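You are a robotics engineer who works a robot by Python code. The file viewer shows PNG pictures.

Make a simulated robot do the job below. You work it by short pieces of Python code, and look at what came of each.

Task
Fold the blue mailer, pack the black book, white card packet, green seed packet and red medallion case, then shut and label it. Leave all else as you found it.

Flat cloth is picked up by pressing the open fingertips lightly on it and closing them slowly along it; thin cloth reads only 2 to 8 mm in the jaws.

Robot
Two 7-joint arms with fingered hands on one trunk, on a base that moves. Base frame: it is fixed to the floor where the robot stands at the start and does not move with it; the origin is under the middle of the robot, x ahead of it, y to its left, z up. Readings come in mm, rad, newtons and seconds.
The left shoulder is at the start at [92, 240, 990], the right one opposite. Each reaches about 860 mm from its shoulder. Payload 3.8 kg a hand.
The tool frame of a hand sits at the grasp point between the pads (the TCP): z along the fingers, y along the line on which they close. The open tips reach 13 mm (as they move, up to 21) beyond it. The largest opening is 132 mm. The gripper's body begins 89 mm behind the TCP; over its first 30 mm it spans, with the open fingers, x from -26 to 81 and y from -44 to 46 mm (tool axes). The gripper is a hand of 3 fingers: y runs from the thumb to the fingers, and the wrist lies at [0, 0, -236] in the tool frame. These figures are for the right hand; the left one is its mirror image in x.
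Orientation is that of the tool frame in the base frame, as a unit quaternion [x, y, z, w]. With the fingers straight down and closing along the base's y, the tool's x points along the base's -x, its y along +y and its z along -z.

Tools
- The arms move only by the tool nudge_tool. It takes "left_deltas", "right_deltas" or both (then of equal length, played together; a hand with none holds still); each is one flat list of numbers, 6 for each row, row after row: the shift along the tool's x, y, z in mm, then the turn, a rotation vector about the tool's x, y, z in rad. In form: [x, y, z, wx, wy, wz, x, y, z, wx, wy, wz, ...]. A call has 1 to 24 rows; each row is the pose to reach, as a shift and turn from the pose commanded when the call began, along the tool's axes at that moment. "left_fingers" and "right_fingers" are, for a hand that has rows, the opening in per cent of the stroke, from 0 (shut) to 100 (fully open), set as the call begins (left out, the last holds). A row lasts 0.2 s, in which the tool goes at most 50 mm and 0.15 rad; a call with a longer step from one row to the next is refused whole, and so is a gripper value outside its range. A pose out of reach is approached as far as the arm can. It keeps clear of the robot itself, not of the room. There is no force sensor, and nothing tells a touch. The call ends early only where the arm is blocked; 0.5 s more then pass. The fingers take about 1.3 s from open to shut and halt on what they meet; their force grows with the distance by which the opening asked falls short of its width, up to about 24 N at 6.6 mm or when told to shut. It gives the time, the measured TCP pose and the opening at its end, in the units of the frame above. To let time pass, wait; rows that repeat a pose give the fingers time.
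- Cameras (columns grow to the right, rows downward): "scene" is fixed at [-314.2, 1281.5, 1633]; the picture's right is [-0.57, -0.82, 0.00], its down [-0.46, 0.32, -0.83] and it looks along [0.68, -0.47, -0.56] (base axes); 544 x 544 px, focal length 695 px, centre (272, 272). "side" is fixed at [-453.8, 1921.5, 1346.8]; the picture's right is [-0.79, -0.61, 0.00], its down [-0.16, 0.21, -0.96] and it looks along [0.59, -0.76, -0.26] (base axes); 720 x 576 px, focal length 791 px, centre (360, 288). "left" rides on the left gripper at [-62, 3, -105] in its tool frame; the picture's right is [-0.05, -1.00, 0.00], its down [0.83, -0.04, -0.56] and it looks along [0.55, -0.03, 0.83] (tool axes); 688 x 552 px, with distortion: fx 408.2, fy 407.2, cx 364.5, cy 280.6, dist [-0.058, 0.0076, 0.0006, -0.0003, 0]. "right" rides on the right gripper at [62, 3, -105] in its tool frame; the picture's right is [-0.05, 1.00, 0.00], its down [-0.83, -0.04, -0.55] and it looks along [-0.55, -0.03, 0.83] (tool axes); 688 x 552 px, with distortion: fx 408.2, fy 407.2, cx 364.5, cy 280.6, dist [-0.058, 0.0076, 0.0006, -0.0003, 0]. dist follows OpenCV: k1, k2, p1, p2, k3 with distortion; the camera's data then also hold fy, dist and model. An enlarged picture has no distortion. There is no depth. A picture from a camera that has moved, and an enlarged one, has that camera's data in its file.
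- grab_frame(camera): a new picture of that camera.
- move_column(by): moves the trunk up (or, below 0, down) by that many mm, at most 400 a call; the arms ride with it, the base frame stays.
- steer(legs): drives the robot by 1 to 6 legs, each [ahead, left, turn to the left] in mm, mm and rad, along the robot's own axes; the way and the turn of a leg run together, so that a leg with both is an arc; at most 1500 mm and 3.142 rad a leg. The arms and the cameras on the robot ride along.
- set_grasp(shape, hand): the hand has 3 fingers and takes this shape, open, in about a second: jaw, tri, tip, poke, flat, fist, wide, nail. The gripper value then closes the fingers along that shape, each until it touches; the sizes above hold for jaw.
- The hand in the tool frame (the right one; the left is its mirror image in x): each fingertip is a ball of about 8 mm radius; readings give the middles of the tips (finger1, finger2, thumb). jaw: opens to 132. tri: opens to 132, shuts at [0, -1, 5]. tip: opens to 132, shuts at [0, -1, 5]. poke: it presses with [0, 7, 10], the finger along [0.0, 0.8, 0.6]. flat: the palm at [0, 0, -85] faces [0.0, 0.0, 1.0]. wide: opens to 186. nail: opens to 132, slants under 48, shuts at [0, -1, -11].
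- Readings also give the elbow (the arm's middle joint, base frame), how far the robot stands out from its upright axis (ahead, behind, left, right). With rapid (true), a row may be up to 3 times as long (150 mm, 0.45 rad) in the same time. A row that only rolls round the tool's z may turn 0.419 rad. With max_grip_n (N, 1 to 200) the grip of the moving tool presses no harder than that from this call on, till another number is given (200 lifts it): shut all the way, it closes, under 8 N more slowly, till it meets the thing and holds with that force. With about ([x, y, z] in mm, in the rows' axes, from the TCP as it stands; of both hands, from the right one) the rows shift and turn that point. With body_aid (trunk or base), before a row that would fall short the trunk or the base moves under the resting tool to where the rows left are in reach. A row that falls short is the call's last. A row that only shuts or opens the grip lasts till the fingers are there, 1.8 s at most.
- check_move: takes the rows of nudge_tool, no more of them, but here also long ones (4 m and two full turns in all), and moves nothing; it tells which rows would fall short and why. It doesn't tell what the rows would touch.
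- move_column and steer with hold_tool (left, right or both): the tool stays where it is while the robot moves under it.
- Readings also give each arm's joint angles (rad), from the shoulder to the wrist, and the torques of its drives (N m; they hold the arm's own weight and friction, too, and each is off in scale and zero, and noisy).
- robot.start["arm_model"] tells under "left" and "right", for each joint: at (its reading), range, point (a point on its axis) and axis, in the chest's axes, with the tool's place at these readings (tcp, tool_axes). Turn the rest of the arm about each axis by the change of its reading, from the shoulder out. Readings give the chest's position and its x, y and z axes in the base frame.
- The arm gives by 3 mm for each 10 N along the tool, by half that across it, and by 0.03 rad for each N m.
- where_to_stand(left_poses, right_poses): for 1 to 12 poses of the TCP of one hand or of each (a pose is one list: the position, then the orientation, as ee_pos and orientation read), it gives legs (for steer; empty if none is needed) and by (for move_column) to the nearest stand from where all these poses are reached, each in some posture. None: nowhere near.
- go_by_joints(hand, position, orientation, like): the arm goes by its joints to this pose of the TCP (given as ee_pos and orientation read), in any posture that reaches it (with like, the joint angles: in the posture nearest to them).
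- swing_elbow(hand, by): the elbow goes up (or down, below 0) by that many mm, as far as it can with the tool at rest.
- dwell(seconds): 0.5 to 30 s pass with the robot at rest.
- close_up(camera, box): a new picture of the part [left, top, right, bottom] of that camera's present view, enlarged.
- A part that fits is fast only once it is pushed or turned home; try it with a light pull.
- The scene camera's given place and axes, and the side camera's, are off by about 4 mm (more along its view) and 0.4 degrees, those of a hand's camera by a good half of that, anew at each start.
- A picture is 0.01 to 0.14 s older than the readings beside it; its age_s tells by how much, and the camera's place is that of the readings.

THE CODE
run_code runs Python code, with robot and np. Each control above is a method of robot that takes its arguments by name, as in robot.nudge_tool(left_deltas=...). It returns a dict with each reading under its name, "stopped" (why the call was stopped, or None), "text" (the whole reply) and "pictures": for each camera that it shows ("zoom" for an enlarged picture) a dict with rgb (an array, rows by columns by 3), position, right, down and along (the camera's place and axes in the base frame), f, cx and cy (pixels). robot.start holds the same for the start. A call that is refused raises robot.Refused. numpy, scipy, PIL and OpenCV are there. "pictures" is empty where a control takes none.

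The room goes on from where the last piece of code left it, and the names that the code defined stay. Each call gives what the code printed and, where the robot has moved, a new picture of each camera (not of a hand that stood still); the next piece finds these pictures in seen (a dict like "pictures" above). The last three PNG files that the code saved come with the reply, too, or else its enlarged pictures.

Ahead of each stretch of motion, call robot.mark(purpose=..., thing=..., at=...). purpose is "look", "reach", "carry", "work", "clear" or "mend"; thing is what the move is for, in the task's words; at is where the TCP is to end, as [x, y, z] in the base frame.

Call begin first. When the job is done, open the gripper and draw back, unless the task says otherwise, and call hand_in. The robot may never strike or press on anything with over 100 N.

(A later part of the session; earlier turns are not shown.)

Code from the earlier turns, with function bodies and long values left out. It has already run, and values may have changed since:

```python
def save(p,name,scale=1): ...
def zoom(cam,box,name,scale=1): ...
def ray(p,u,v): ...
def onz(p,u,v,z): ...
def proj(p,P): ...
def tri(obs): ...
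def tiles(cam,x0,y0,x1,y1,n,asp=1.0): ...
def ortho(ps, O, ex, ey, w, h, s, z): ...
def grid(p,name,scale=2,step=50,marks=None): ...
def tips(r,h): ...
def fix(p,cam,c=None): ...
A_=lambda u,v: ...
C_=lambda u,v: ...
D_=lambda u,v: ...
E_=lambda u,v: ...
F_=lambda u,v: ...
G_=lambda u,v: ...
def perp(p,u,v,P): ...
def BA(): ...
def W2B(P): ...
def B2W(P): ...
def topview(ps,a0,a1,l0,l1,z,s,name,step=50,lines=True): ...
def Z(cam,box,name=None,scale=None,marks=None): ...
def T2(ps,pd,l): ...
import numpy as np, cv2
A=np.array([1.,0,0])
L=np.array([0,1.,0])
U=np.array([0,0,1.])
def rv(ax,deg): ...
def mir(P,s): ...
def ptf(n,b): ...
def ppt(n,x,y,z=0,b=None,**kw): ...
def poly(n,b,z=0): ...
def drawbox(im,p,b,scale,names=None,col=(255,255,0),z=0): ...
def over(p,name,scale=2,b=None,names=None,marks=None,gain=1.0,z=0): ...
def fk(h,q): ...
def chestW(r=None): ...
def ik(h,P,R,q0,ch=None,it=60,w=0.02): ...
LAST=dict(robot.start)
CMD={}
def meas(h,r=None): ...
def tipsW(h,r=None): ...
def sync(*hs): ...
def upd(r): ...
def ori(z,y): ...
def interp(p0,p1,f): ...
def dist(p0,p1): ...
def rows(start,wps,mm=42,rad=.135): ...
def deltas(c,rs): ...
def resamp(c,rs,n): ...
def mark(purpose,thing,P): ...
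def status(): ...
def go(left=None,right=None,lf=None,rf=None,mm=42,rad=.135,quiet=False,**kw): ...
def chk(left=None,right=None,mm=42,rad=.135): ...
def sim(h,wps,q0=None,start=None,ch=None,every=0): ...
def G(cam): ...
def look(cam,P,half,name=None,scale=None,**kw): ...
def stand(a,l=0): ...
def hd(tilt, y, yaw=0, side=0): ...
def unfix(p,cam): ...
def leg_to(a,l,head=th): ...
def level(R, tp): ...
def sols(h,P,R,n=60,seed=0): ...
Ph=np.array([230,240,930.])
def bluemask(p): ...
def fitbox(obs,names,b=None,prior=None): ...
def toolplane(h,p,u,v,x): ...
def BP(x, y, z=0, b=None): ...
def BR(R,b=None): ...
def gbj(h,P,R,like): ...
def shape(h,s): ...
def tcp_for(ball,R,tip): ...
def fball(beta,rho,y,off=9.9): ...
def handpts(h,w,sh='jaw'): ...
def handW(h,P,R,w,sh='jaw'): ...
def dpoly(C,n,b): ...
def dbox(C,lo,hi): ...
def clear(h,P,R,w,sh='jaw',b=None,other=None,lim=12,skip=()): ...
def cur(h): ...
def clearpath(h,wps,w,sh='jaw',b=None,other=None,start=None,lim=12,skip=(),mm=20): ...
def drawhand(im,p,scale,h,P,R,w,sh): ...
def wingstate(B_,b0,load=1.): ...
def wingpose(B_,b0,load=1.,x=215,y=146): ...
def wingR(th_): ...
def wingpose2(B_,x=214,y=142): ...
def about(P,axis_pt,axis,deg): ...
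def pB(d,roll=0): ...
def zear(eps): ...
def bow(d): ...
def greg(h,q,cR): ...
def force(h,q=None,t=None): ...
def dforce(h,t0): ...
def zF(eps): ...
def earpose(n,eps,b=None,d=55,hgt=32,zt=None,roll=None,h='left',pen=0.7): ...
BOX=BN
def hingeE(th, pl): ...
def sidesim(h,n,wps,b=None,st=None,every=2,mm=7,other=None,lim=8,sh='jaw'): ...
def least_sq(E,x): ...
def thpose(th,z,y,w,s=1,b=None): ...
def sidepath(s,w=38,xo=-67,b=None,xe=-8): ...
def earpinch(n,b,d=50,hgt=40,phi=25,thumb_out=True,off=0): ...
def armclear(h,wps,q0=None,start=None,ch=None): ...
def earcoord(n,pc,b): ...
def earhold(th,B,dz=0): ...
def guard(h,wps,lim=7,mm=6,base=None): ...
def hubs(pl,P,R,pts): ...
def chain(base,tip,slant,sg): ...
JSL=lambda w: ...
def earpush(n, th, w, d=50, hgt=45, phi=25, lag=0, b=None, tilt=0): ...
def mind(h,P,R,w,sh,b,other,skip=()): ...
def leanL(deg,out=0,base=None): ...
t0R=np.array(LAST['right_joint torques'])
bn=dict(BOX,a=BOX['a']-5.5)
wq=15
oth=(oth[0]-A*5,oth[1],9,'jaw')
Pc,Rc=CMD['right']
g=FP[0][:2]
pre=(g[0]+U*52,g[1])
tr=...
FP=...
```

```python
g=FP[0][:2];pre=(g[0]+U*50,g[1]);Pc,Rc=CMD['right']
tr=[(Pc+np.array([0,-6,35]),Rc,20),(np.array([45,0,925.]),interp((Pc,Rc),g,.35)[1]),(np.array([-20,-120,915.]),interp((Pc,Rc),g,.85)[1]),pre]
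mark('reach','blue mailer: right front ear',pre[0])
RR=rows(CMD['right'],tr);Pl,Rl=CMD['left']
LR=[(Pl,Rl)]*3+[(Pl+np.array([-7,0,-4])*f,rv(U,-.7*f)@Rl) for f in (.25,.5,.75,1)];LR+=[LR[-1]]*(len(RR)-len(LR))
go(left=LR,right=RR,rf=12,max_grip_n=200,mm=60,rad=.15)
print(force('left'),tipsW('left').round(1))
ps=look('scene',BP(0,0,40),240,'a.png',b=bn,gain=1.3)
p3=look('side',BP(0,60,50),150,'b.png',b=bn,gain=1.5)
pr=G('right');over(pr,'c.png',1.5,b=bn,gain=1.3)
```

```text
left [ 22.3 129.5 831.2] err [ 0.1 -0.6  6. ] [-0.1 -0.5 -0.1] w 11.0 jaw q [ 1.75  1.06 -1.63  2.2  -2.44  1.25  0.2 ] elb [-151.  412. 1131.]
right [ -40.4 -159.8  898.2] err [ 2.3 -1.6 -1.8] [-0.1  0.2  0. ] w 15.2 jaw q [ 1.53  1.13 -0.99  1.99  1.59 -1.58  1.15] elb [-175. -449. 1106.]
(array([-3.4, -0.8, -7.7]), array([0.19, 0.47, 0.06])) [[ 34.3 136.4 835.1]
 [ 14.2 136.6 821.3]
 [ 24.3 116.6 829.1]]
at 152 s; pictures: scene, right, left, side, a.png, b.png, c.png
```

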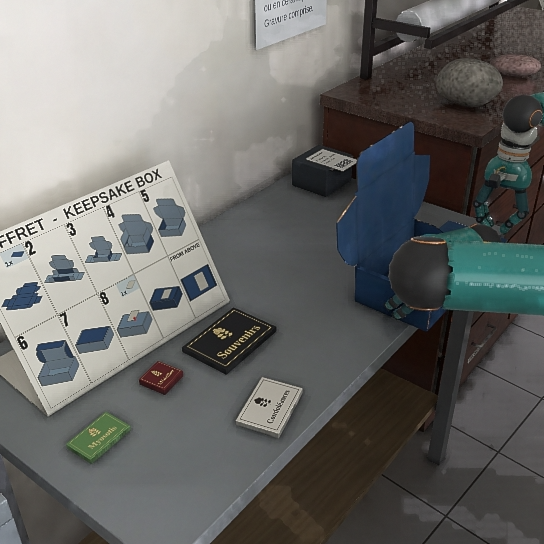

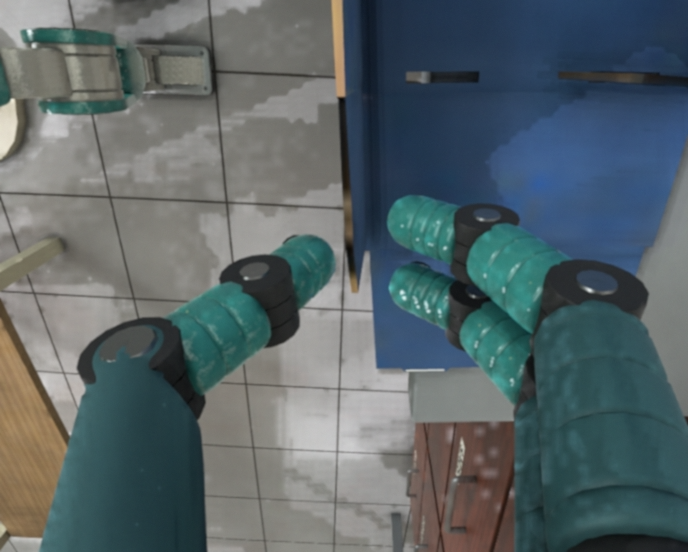

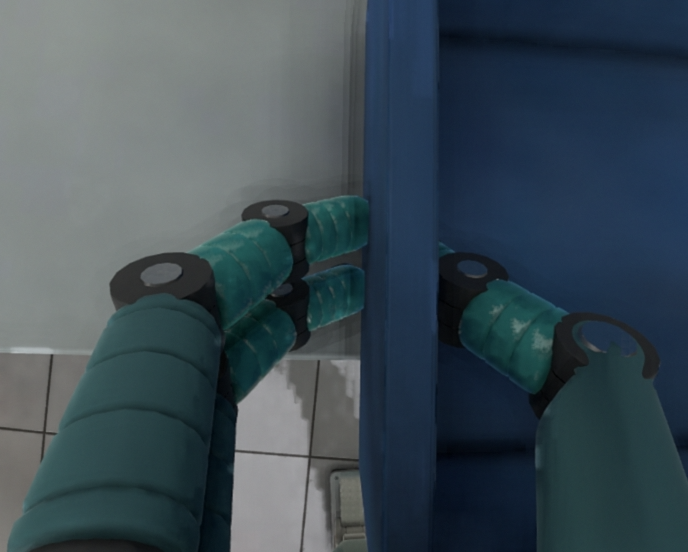

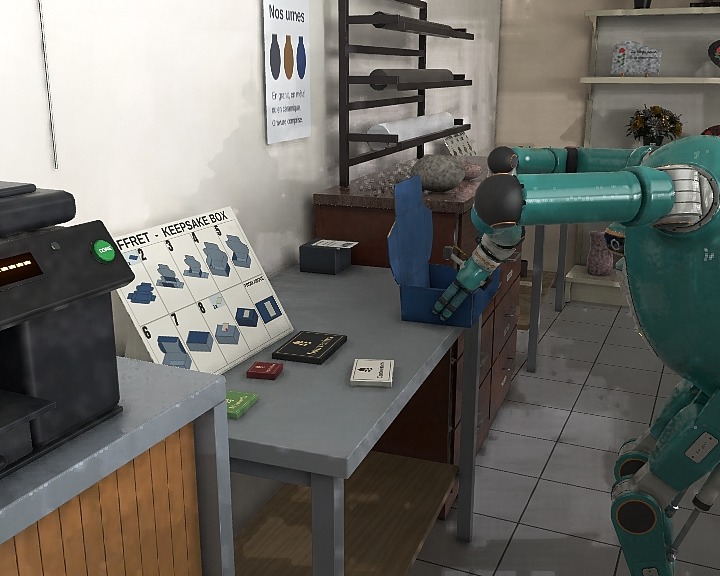

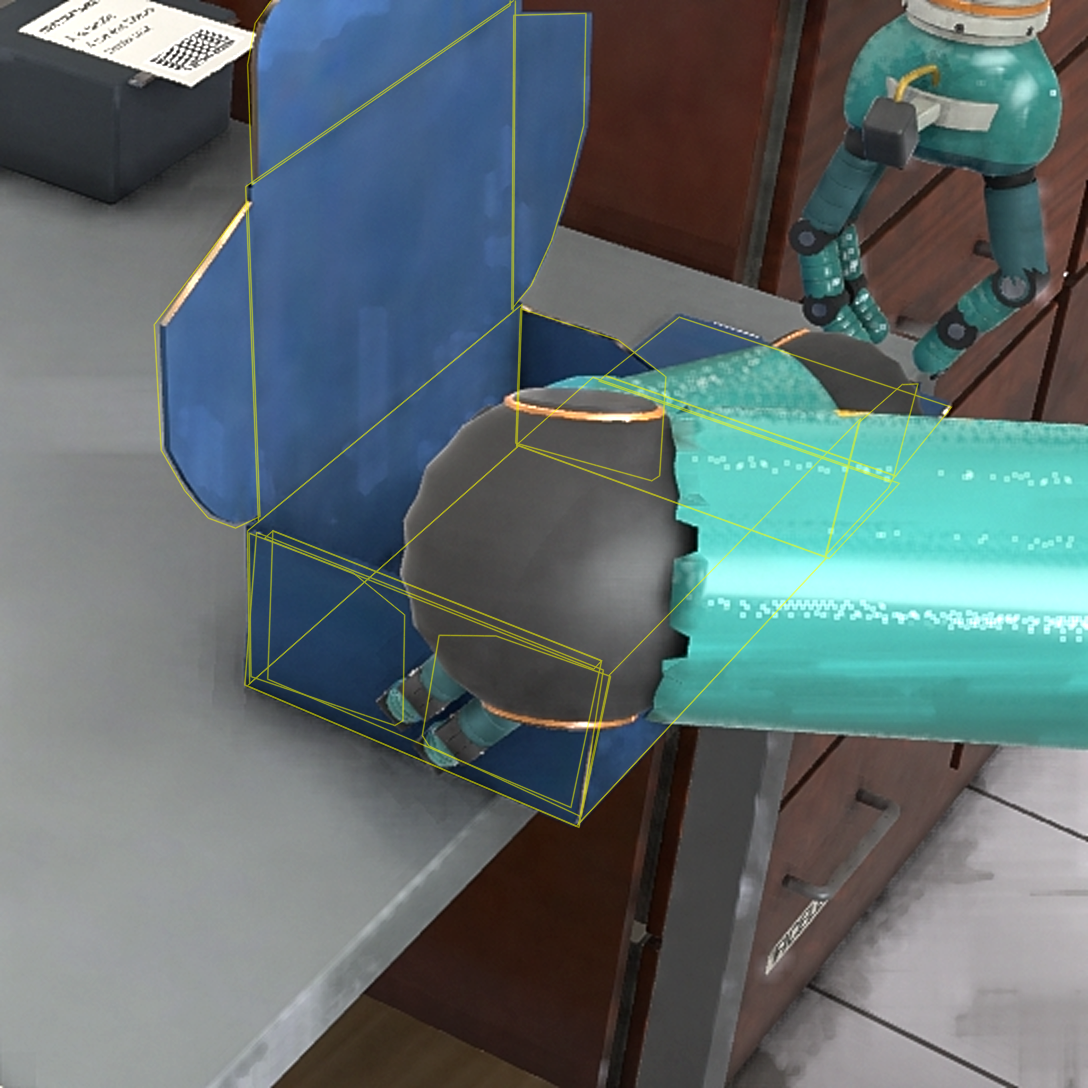

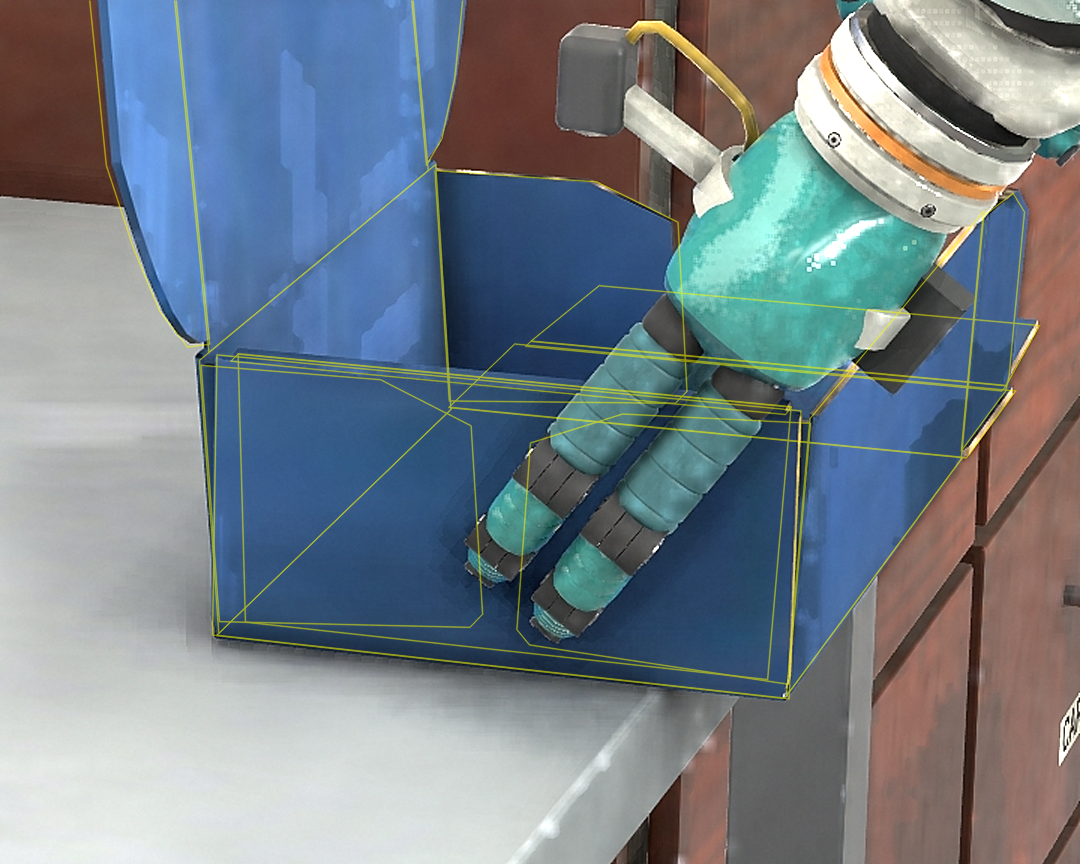

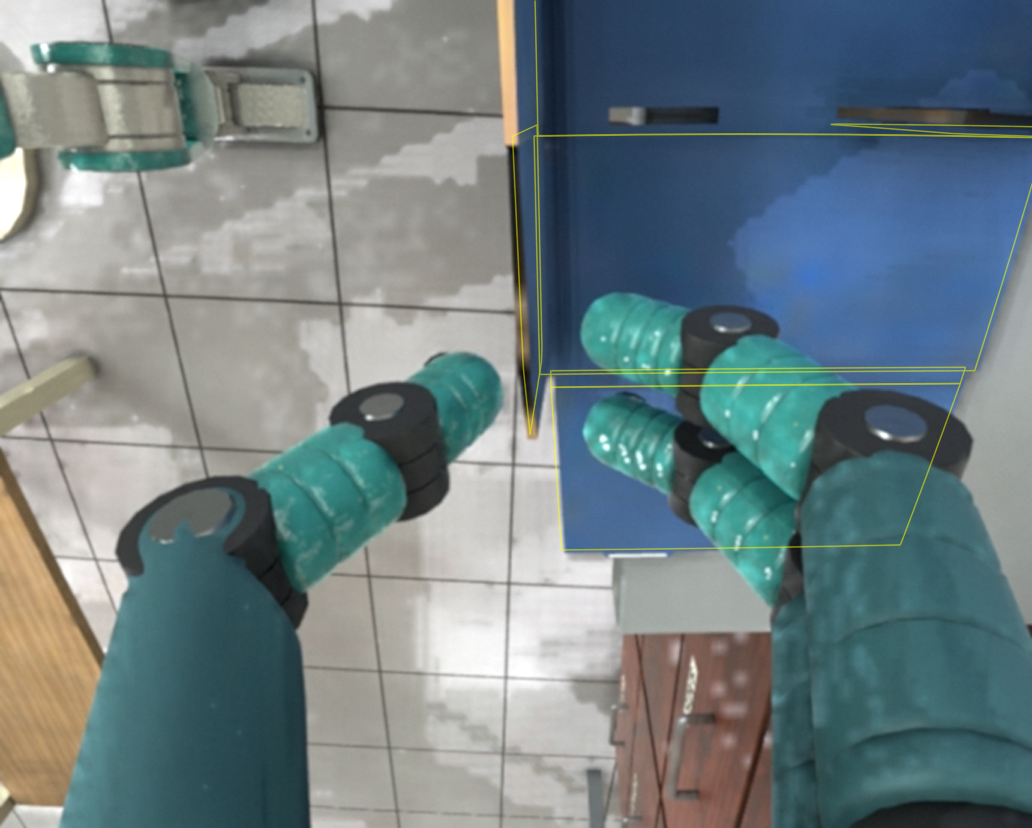

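```python
BOX.update(bn);sync('right')
mark('work','blue mailer: fold the right front ear in',FP[-1][0])
go(right=[(*FP[0][:2],20)]+[(P,R,14) for P,R,b in FP[1:]])
b=dict(BOX,eFR=135)
pr=G('right');over(pr,'c.png',1.5,b=b,gain=1.3)
p3=look('side',BP(0,0,50),170,'b.png',b=b,gain=1.5)
```

```text
left [ 21.4 129.7 831.2] err [-0.8 -0.3  6. ] [-0.1 -0.1 -0.4] w 11.0 jaw q [ 1.75  1.07 -1.63  2.2  -2.44  1.24  0.2 ] elb [-150.  414. 1131.]
right [ -5.8 -65.8 856.7] err [1.2 0.1 0.9] [ 0.3 -0.   0.1] w 15.8 jaw q [ 1.62  0.78 -1.11  1.58  1.64 -1.58 -0.99] elb [-121. -352. 1078.]
at 157 s; pictures: scene, right, side, c.png, b.png
```

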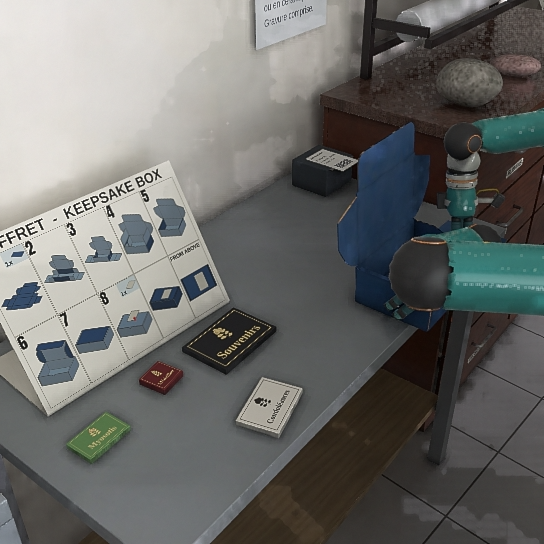

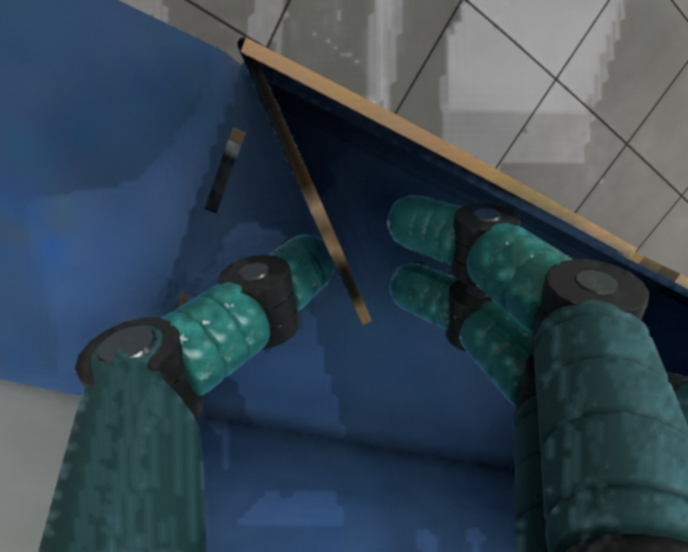

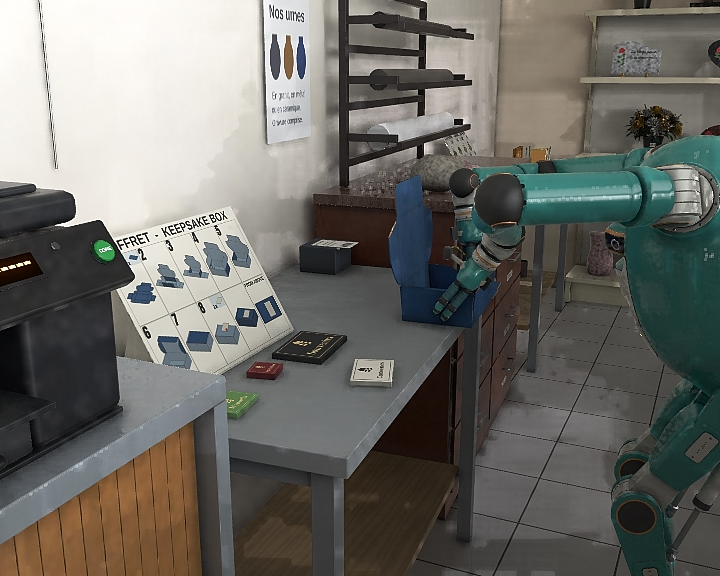

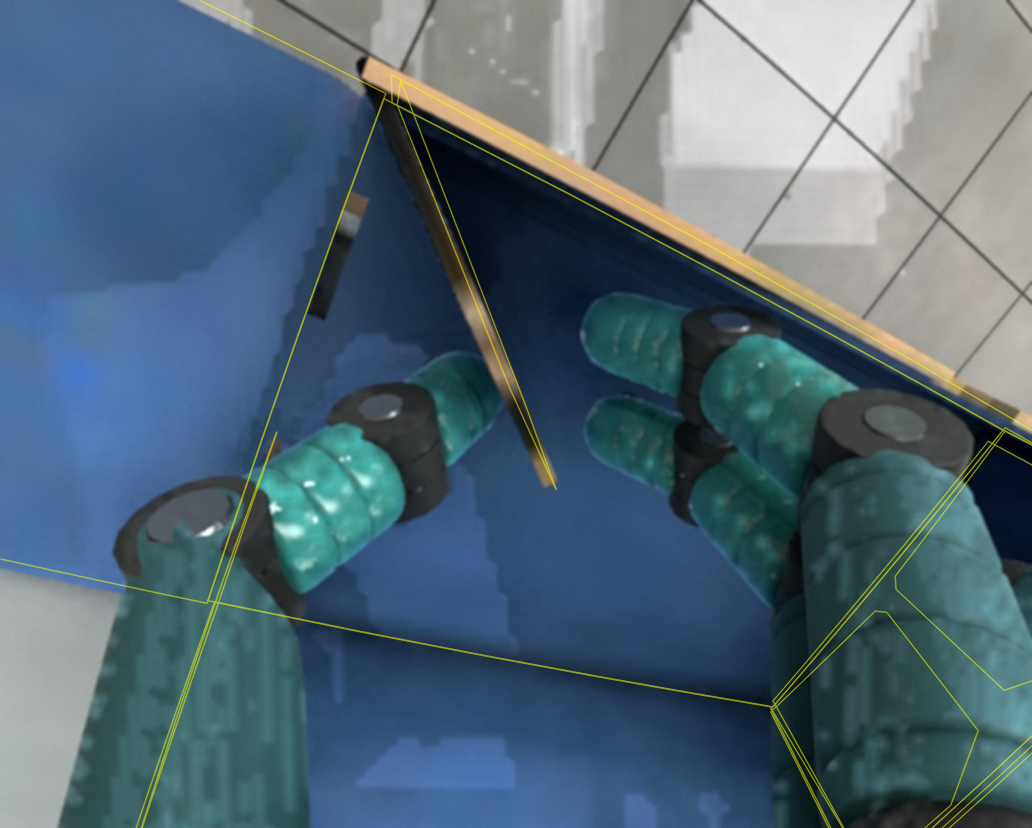

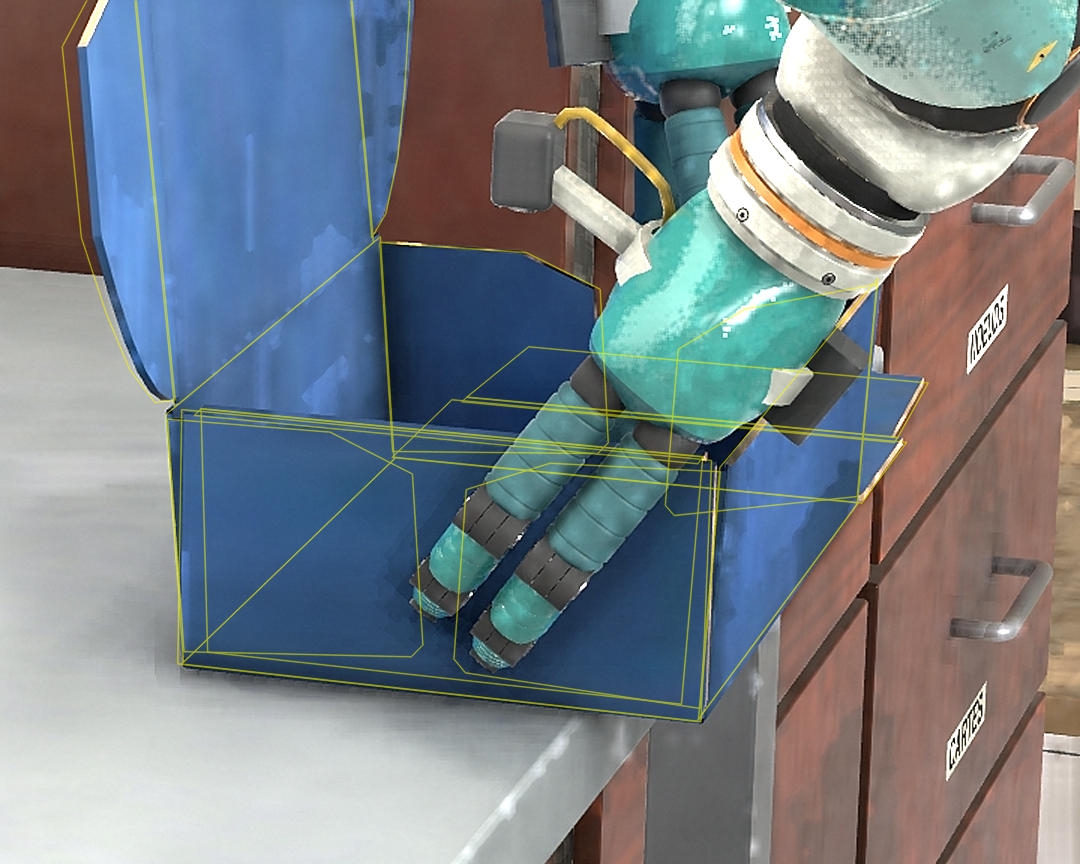

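```python
BOX.update(eFR=89,eBR=92,B=86)
TR=sidepath(-1,xo=-66,xe=-12)
e1=earpush('eFR',108,wq,53,56,2,9,tilt=-8);e2=earpush('eFR',93,wq,50,90,0,4,tilt=-6)
Rm1=ori((.25,.1,-.95),(-.8,.55,0));Rm2=ori((.62,.35,-.7),(-.75,0,-.6))
trR=[(*e1[:2],16),(*e2[:2],18),(np.array([-25,-170,910.]),Rm1),(np.array([-75,-260,870.]),Rm2),(TR[0][0]+np.array([-8,-4,30]),interp((TR[0][0],Rm2),TR[0][:2],.75)[1]),TR[0][:2]]
q=sim('right',trR,every=2)
q=sim('right',[x[:2] for x in TR[1:]],q0=q,start=TR[0][:2],every=2)
TE=thpose((-12,106.5,34.5),(.16,0,-.95),(0,1,0),9,s=-1)
sim('right',[TE[:2]],q0=q,start=TR[-1][:2])
clearpath('right',trR[2:],38,start=trR[1][:2],lim=20)
```

```text
[ -3. -73. 860.] [ 1.63  0.82 -1.13  1.61  1.63 -1.54 -0.86] 0.0 [-124. -362. 1084.]
   [  5. -88. 867.] [ 1.65  0.89 -1.16  1.69  1.59 -1.49 -0.59] 0.0 [-130. -379. 1098.]
   [  4. -98. 889.] [ 1.7   0.94 -1.17  1.75  1.6  -1.5  -0.45] 0.0 [-133. -388. 1117.]
   [   0. -111.  902.] [ 1.73  1.   -1.2   1.82  1.59 -1.49 -0.47] 0.0 [-140. -400. 1132.]
   [  -7. -128.  904.] [ 1.74  1.07 -1.22  1.93  1.54 -1.46 -0.67] 0.0 [-151. -418. 1141.]
   [ -14. -145.  906.] [ 1.74  1.15 -1.24  2.04  1.49 -1.41 -0.87] 0.0 [-166. -438. 1149.]
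   [ -21. -162.  909.] [ 1.73  1.24 -1.24  2.14  1.44 -1.36 -1.08] 0.0 [-185. -459. 1156.]
   [ -32. -183.  904.] [ 1.67  1.37 -1.25  2.28  1.32 -1.25 -1.26] 0.0 [-216. -488. 1160.]
   [ -46. -209.  893.] [ 1.56  1.54 -1.27  2.44  1.09 -1.08 -1.39] 0.0 [-264. -520. 1164.]
   [ -61. -234.  881.] [ 0.51  1.27 -0.18  2.49  0.94 -1.27 -1.93] 0.0 [-351. -540. 1011.]
   [ -75. -260.  870.] [ 0.1   1.25  0.08  2.49  0.91 -0.97 -2.31] 0.0 [-434. -551. 1006.]
   [ -75. -272.  838.] [-0.09  1.29  0.03  2.38  0.84 -0.53 -2.57] 0.0 [-469. -556. 1024.]
   [ -75. -283.  807.] [-0.1   1.41 -0.19  2.2   0.71 -0.06 -2.64] 0.0 [-457. -564. 1054.]
   [ -71. -287.  776.] [ 0.04  1.39 -0.43  2.    0.45  0.25 -2.59] 0.0 [-440. -560. 1035.]
right rows 28 worst 1.9 margins [1.03 0.96 1.29 0.02 1.23 0.46 0.36] end q [ 0.11  1.33 -0.51  1.89  0.32  0.37 -2.57] elbow [-434. -554. 1015.]
   [ -37. -267.  762.] [ 0.24  1.29 -0.57  1.86  0.25  0.3  -2.48] 0.0 [-411. -548.  999.]
   [ -35. -261.  821.] [ 0.38  1.56 -0.63  2.05  0.15  0.18 -2.32] 0.0 [-381. -563. 1086.]
   [ -26. -246.  861.] [ 0.9   1.73 -1.07  2.12 -0.12  0.18 -2.02] 0.0 [-347. -555. 1148.]
   [ -12. -225.  891.] [ 1.49  1.73 -1.54  2.12 -0.67  0.27 -1.49] 0.0 [-319. -542. 1178.]
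   [   8. -175.  922.] [ 1.87  1.57 -1.7   2.06 -1.08  0.49 -0.92] 0.0 [-266. -514. 1198.]
   [  19. -124.  925.] [ 1.97  1.36 -1.69  1.95 -1.13  0.67 -0.75] 0.0 [-210. -473. 1204.]
   [  24. -104.  884.] [ 1.93  1.22 -1.69  1.84 -1.15  0.73 -0.73] 0.0 [-176. -443. 1187.]
   [  24. -101.  858.] [ 1.98  1.11 -1.76  1.82 -1.32  0.79 -0.56] 0.0 [-156. -415. 1191.]
   [  24. -100.  837.] [ 2.03  0.97 -1.82  1.78 -1.45  0.93 -0.39] 0.0 [-133. -373. 1195.]
right rows 17 worst 0.0 margins [0.93 0.83 0.75 0.39 1.41 1.08 0.53] end q [ 2.03  0.97 -1.82  1.78 -1.45  0.93 -0.39] elbow [-133. -373. 1195.]
right rows 2 worst 0.0 margins [0.88 1.32 0.72 0.69 1.28 0.96 2.69] end q [ 2.08  0.92 -1.85  1.82 -1.58  1.04 -0.24] elbow [-127. -355. 1205.]
   [   1. -108.  901.] ['eFR:thT 20']
   [  -4. -121.  903.] ['eFR:f1T 17']
   [  -7. -127.  904.] ['F:f1T 18', 'eFR:f1T 14']
   [  -9. -133.  905.] ['F:f1T 15', 'eFR:f1T 13']
   [ -12. -139.  906.] ['F:f1T 15', 'eFR:f1T 14']
   [ -15. -145.  907.] ['F:f1T 17', 'eFR:f2T 18']
   [ -17. -152.  907.] ['eFR:f2T 19']
   [ -71. -287.  776.] ['IR:thT 16']
   [ -67. -285.  761.] ['IR:thT 19']
at 157 s; pictures: none, as the robot has not moved
```

```python
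Rm1=ori((.12,.18,-.97),(-.8,.55,0));Rm2=ori((.36,.42,-.83),(-.92,0,-.4));Rm3=ori((.58,.58,-.57),(-.45,-.3,-.82))
trR=[(*e1[:2],16),(*e2[:2],18),(np.array([-15,-175,912.]),Rm1),(np.array([-52,-258,865.]),Rm2),(np.array([-72,-285,805.]),Rm3),TR[0][:2]]
q=sim('right',trR,every=2)
clearpath('right',trR[2:],38,start=trR[1][:2],lim=17)
armclear('right',trR)
chk(right=trR+[x[:2] for x in TR[1:]]+[TE[:2]])
# left hold
Rh=BR(ori((.03,0,-1),L));wh=68
tpL=np.array([[12,wh/2+8.3,5],[-12,wh/2+8.3,5],[0,-(wh/2+8.6),4.3]]);Rh=level(Rh,tpL);Ph=BP(-14,44,2.8+8.3)-Rh@tpL.mean(0)*np.array([0,0,1]);print(Ph,Rh.round(2),clear('left',Ph,Rh,wh,lim=25))
```

```text
[ -3. -73. 860.] [ 1.63  0.82 -1.13  1.61  1.63 -1.54 -0.86] 0.0 [-124. -362. 1084.]
   [  5. -88. 867.] [ 1.65  0.89 -1.16  1.69  1.59 -1.49 -0.59] 0.0 [-130. -379. 1098.]
   [  4. -98. 889.] [ 1.7   0.94 -1.17  1.75  1.6  -1.5  -0.45] 0.0 [-133. -388. 1117.]
   [   1. -111.  902.] [ 1.72  1.   -1.19  1.81  1.61 -1.48 -0.49] 0.0 [-141. -402. 1130.]
   [  -3. -130.  905.] [ 1.71  1.08 -1.19  1.89  1.6  -1.44 -0.74] 0.0 [-154. -423. 1137.]
   [  -8. -148.  908.] [ 1.7   1.16 -1.19  1.95  1.59 -1.4  -1.  ] 0.0 [-170. -444. 1143.]
   [ -13. -166.  911.] [ 1.67  1.25 -1.18  2.01  1.6  -1.35 -1.27] 0.0 [-189. -464. 1148.]
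   [ -21. -189.  904.] [ 1.6   1.37 -1.16  2.11  1.56 -1.23 -1.52] 0.0 [-220. -492. 1150.]
   [ -34. -216.  888.] [ 1.47  1.54 -1.15  2.22  1.48 -1.01 -1.79] 0.0 [-268. -523. 1156.]
   [ -46. -244.  873.] [ 1.33  1.7  -1.17  2.28  1.46 -0.74 -2.13] 0.0 [-317. -543. 1170.]
   [ -55. -262.  855.] [ 1.21  1.8  -1.23  2.3   1.39 -0.46 -2.4 ] 0.0 [-346. -550. 1180.]
   [ -62. -272.  835.] [ 1.07  1.83 -1.27  2.3   1.02 -0.21 -2.36] 0.0 [-358. -553. 1178.]
   [ -69. -280.  815.] [ 0.42  1.76 -0.73  2.23  0.24 -0.05 -1.89] 0.0 [-379. -561. 1148.]
   [ -70. -285.  790.] [ 0.07  1.51 -0.4   2.09 -0.01  0.1  -2.01] 0.0 [-423. -566. 1073.]
   [ -67. -285.  761.] [ 0.03  1.21 -0.32  1.88 -0.16  0.36 -2.16] 0.0 [-460. -543.  986.]
right rows 29 worst 0.0 margins [1.18 0.74 1.29 0.21 1.23 0.46 0.58] end q [ 0.03  1.21 -0.32  1.88 -0.16  0.36 -2.16] elbow [-460. -543.  986.]
   [  -4. -131.  905.] ['eFR:f1T 16']
   [ -71. -285.  794.] ['IR:thT 16']
   [ -69. -285.  783.] ['IR:thT 13']
   [ -68. -285.  772.] ['IR:thT 14']
arm-cabinet (np.float64(93.0), array([ -3., -73., 860.]), array([-124., -362., 1084.])) worst 0.0 margins [1.18 0.74 1.3  0.21 1.23 0.46 0.58] q [ 0.03  1.21 -0.33  1.88 -0.15  0.36 -2.16]
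every row is in reach
right fingertips at the last pose, as now bent (base frame): [[514.0, 241.0, 836.0], [491.0, 234.0, 832.0], [492.0, 269.0, 836.0]]
Traceback (most recent call last):
  File "code124", line 9, in <module>
    tpL=np.array([[12,wh/2+8.3,5],[-12,wh/2+8.3,5],[0,-(wh/2+8.6),4.3]]);Rh=level(Rh,tpL);Ph=BP(-14,44,2.8+8.3)-Rh@tpL.mean(0)*np.array([0,0,1]);print(Ph,Rh.round(2),clear('left',Ph,Rh,wh,lim=25))
                                                                                                                ~~^~~~~~~~~~~~
ValueError: setting an array element with a sequence. The requested array has an inhomogeneous shape after 1 dimensions. The detected shape was (2,) + inhomogeneous part.
at 157 s; pictures: scene, side
```

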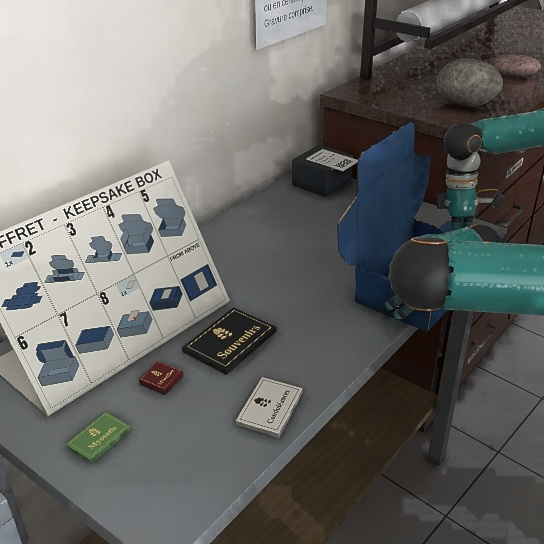

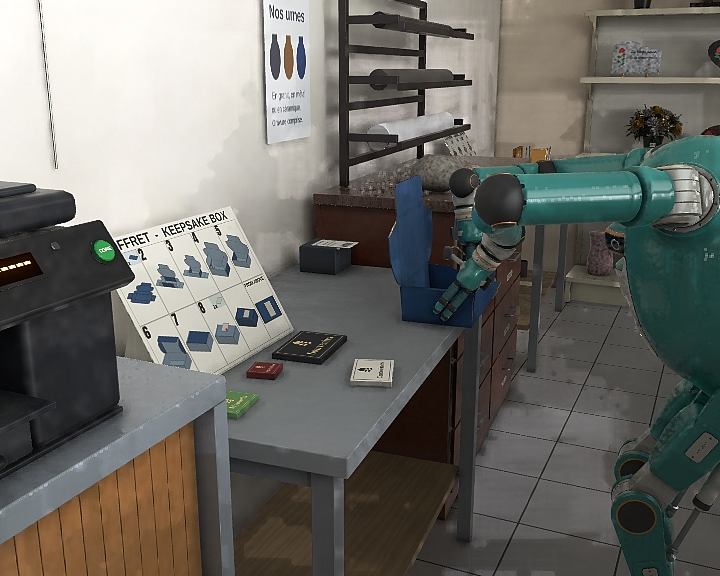

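```python
mark('reach','blue mailer: right side flap',TR[0][0])
go(right=trR[:2],quiet=True)
Pm,Rm=meas('left');Pl,Rl=CMD['left']
RR=rows(CMD['right'],trR[2:-1]+[(TR[0][0]-U*3,TR[0][1])])
go(left=[(Pl+U*6,Rl)]*len(RR),right=RR,lf=30,rf=29,mm=60,rad=.15)
print(LAST['right_fingertips'],tipsW('right').round(1))
pl=G('left');over(pl,'a.png',1.5,gain=1.4)
p3=look('side',BP(0,0,50),170,'b.png',gain=1.5)
pr=G('right');over(pr,'c.png',1.5,gain=1.3)
```

```text
left [ 20.  131.4 832.4] err [-2.1  1.4  1.2] [ 0.1  0.4 -0.4] w 39.1 jaw q [ 1.78  1.07 -1.64  2.21 -2.42  1.24  0.2 ] elb [-152.  412. 1134.]
right [ -66.6 -284.1  757.2] err [ 0.1  0.9 -0.8] [ 0.4  0.  -0. ] w 37.2 jaw q [ 0.05  1.24 -0.38  1.88  0.01  0.36 -2.31] elb [-451. -545.  992.]
[[12.2, 27.3, 5.2], [-12.1, 26.5, 5.8], [0.7, -27.8, 5.0]] [[ -60.  -294.7  729.5]
 [ -77.  -277.3  730.2]
 [ -57.  -275.2  782.3]]
at 164 s; pictures: scene, right, left, side, a.png, b.png, c.png
```

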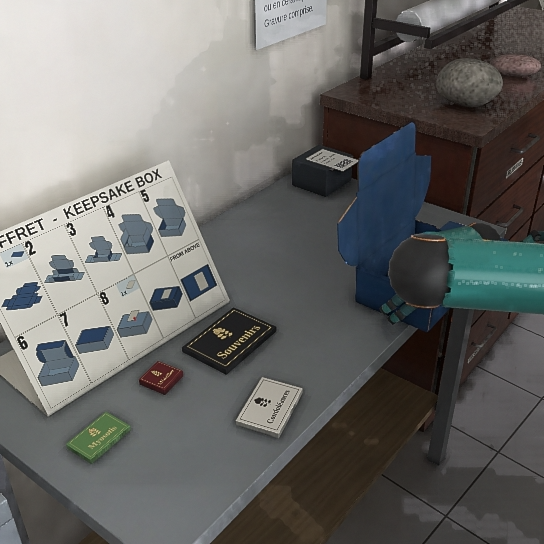

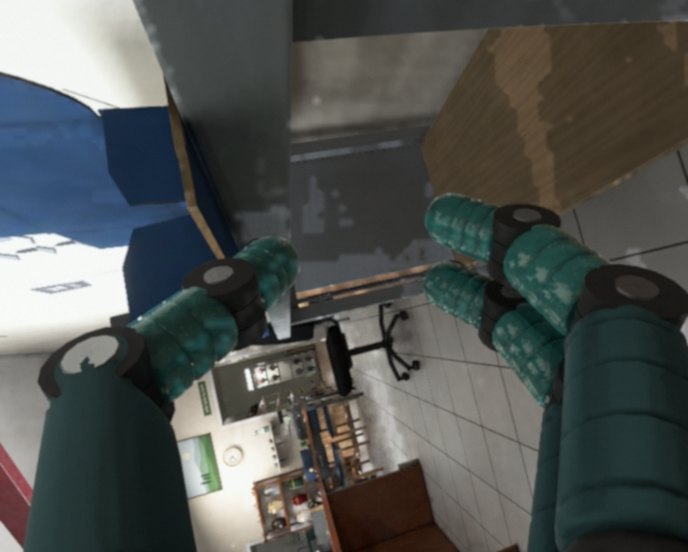

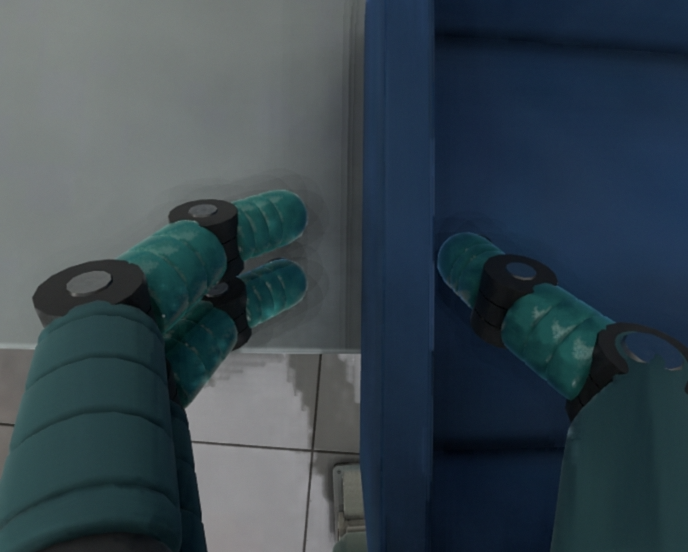

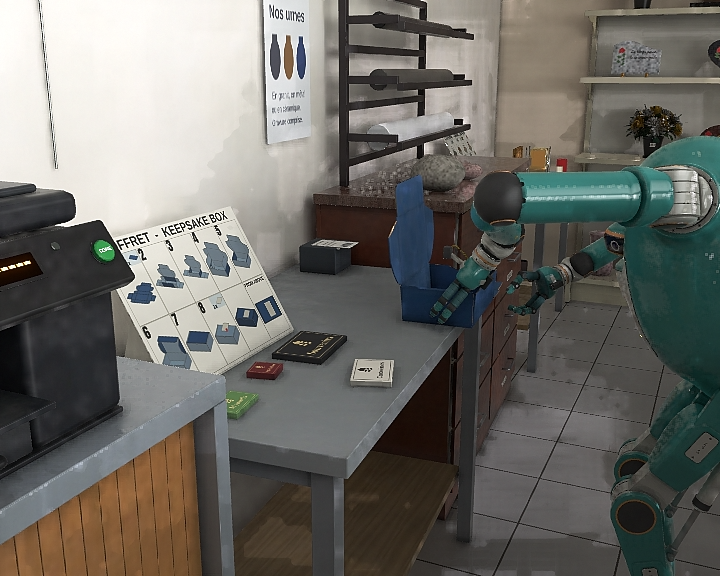

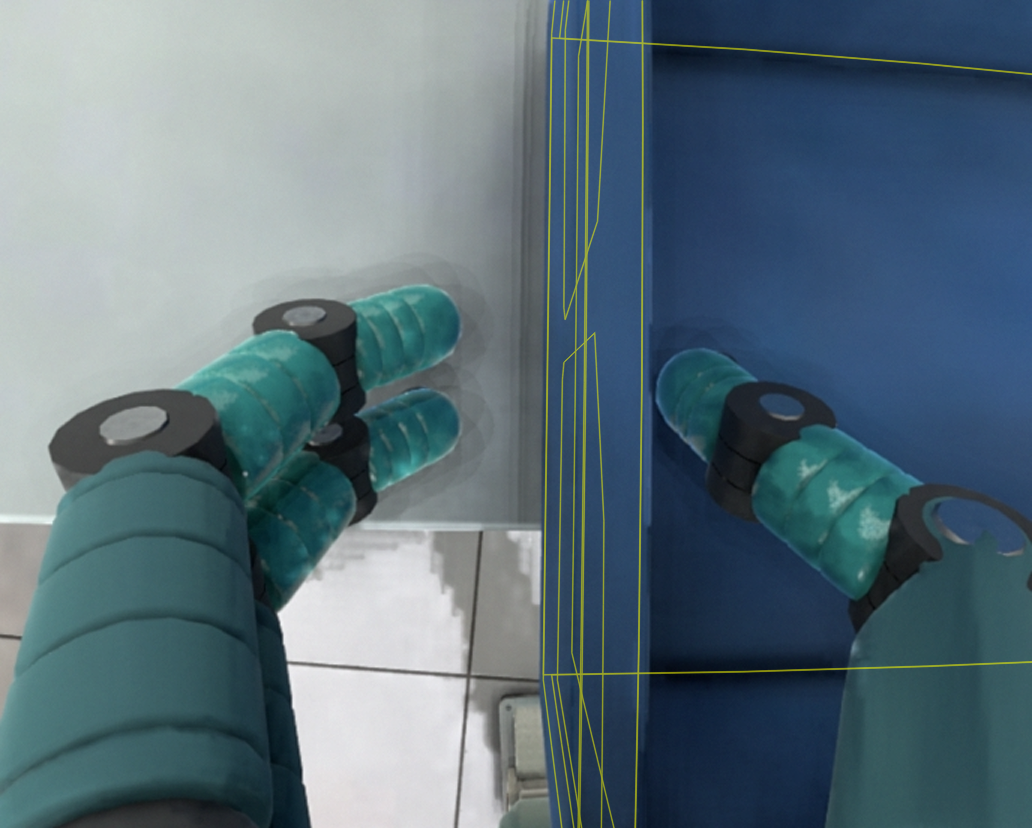

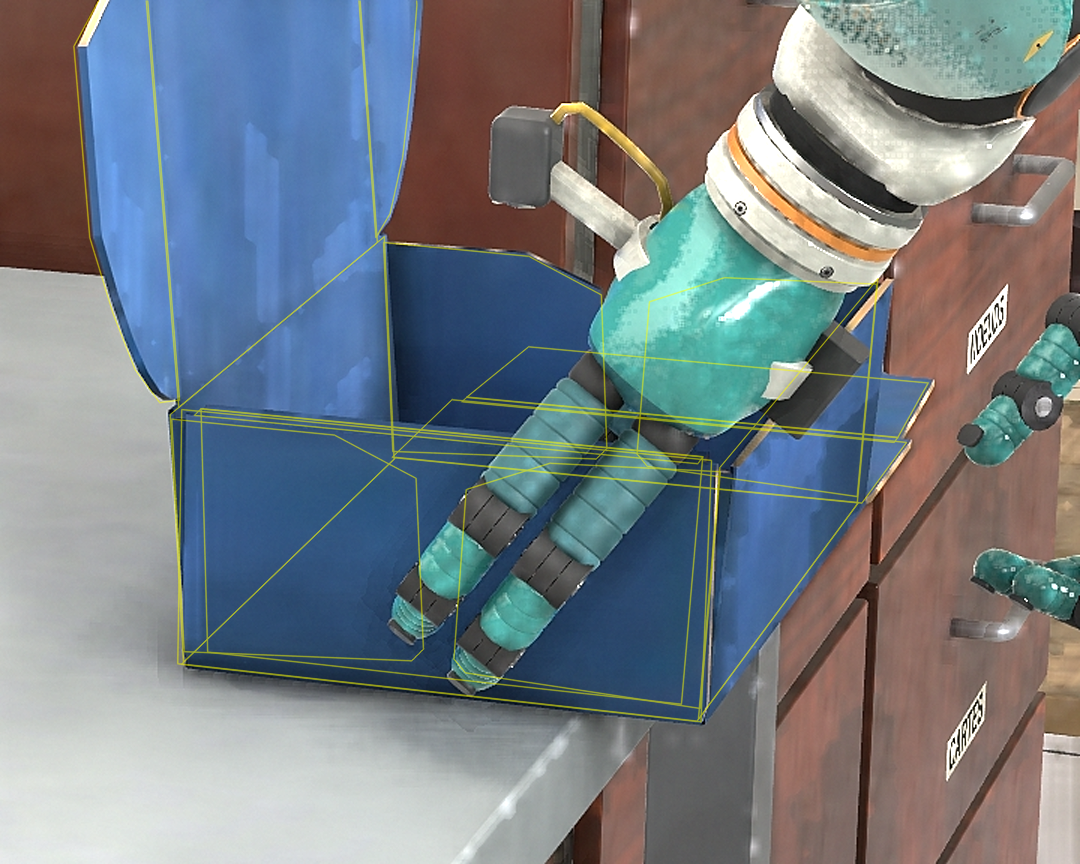

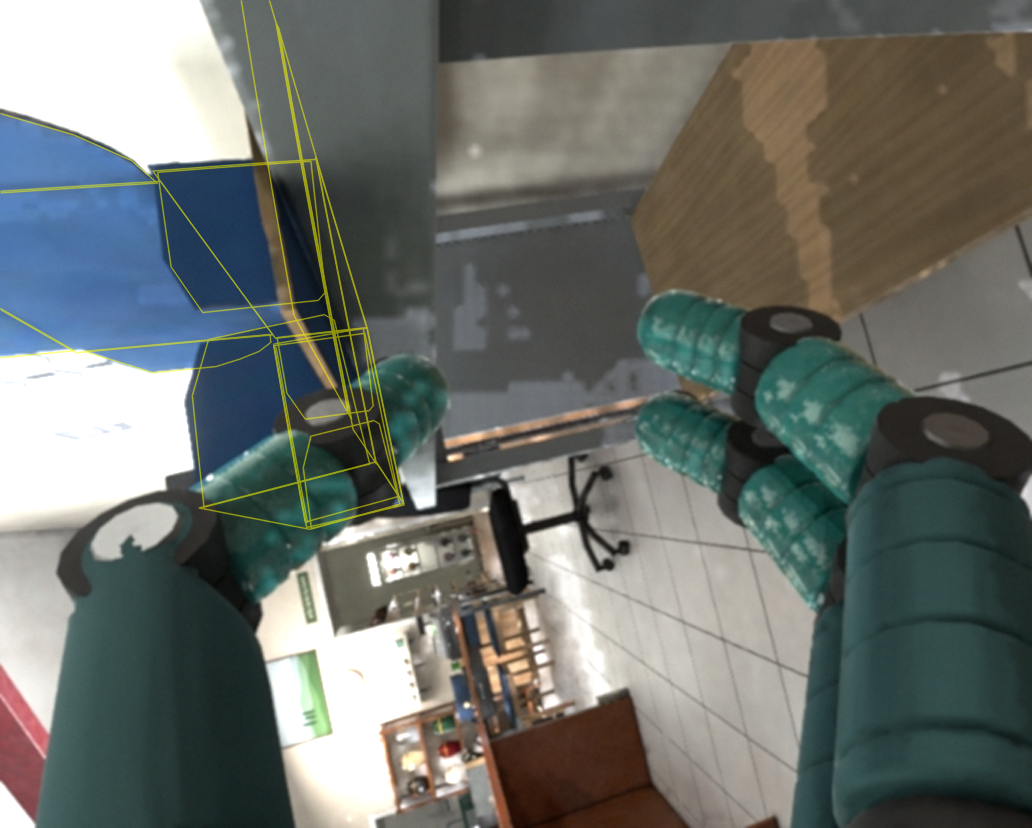

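```python
sync('left')
Rh,zt=level(BR(ori((.03,0,-1),L)),tpL);Ph=BP(-14,44,2.8+8.3)-U*zt
Pl,Rl=CMD['left']
trL=[(Pl+np.array([-8,0,68]),interp((Pl,Rl),(Ph,Rh),.35)[1]),(np.array([18,75,900.]),interp((Pl,Rl),(Ph,Rh),.75)[1]),(Ph+np.array([0,3,50]),Rh),(Ph+U*6,Rh)]
print(Ph,Rh.round(2));clearpath('left',trL[:1],39,lim=10);clearpath('left',trL[1:],68,start=trL[0],lim=12);sim('left',trL)
```

```text
[ 20.45003092  52.85098247 816.91795573] [[-1.   -0.01  0.03]
 [-0.01  1.    0.01]
 [-0.03  0.01 -1.  ]]
   [ 16.  94. 900.] ['eFL:f2T 10', 'SL:f2T 2', 'PL:f2T 3', 'IL:f2T 6']
   [ 18.  75. 900.] ['SL:f2T 9', 'PL:f2T 5', 'IL:f2T 5']
   [ 19.  65. 883.] ['eFL:f2T 12', 'PL:f2d 7', 'IL:f2d 6']
   [ 20.  56. 867.] ['PL:f2m 10', 'IL:f2m 9']
   [ 20.  55. 852.] ['PL:f2m 10', 'IL:f2m 9']
   [ 20.  54. 838.] ['eFL:f2m 12', 'PL:f2p 7', 'IL:f2p 6']
   [ 20.  53. 823.] ['base:thT 5', 'eFL:f2p 9', 'PL:f1p 8', 'IL:f2p 6', 'table:thT 8']
left rows 8 worst 0.0 margins [0.96 1.15 0.96 0.33 0.71 0.66 2.69] end q [ 1.9   0.75 -1.58  1.6  -1.54  1.29 -0.3 ] elbow [-106.  311. 1142.]
at 164 s; pictures: none, as the robot has not moved
```

```python
Ph=BP(-14,40,2.8+8.3)-U*zt
trL=[(Pl+np.array([-8,0,76]),interp((Pl,Rl),(Ph,Rh),.35)[1]),(np.array([18,62,908.]),interp((Pl,Rl),(Ph,Rh),.8)[1]),(Ph+np.array([0,0,55]),Rh),(Ph+U*8,Rh,25)]
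mark('reach','blue mailer: hold the base down',Ph)
go(left=trL[:1],quiet=True)
go(left=trL[1:],lf=51)
t0L=np.array(LAST['left_joint torques']);sync('left')
go(left=[(Ph-U*9,Rh,6)])
print(dforce('left',t0L),tipsW('left').round(1))
pl=G('left');over(pl,'a.png',1.5,gain=1.4)
p3=look('side',BP(0,0,50),170,'b.png',gain=1.5)
ps=look('scene',BP(0,-120,40),240,'c.png',gain=1.3)
```

```text
left [ 22.   48.  823.2] err [ 1.5 -0.9 -1.7] [-0.3 -0.1 -0. ] w 66.2 jaw q [ 1.87  0.73 -1.54  1.59 -1.57  1.31 -0.3 ] elb [-106.  307. 1136.]
right [ -66.3 -284.3  757.4] err [ 0.4  0.7 -0.6] [ 0.4  0.  -0. ] w 37.2 jaw q [ 0.06  1.24 -0.39  1.87  0.01  0.36 -2.31] elb [-451. -546.  993.]
left [ 20.4  47.8 816.5] err [-0.1 -1.   8.6] [-0.3  0.   0.1] w 66.1 jaw q [ 1.85  0.72 -1.54  1.57 -1.58  1.3  -0.31] elb [-107.  312. 1129.]
right [ -66.2 -283.   756.5] err [ 0.4  2.  -1.5] [ 0.4  0.  -0. ] w 37.2 jaw q [ 0.06  1.23 -0.4   1.87  0.01  0.36 -2.31] elb [-451. -546.  993.]
(array([  1.5,   0. , -14.2]), array([-0.28,  0.4 , -0.04])) [[ 31.9  89.7 812.2]
 [  8.   89.6 811.1]
 [ 20.6   6.3 811.6]]
at 167 s; pictures: scene, left, side, a.png, b.png, c.png
```

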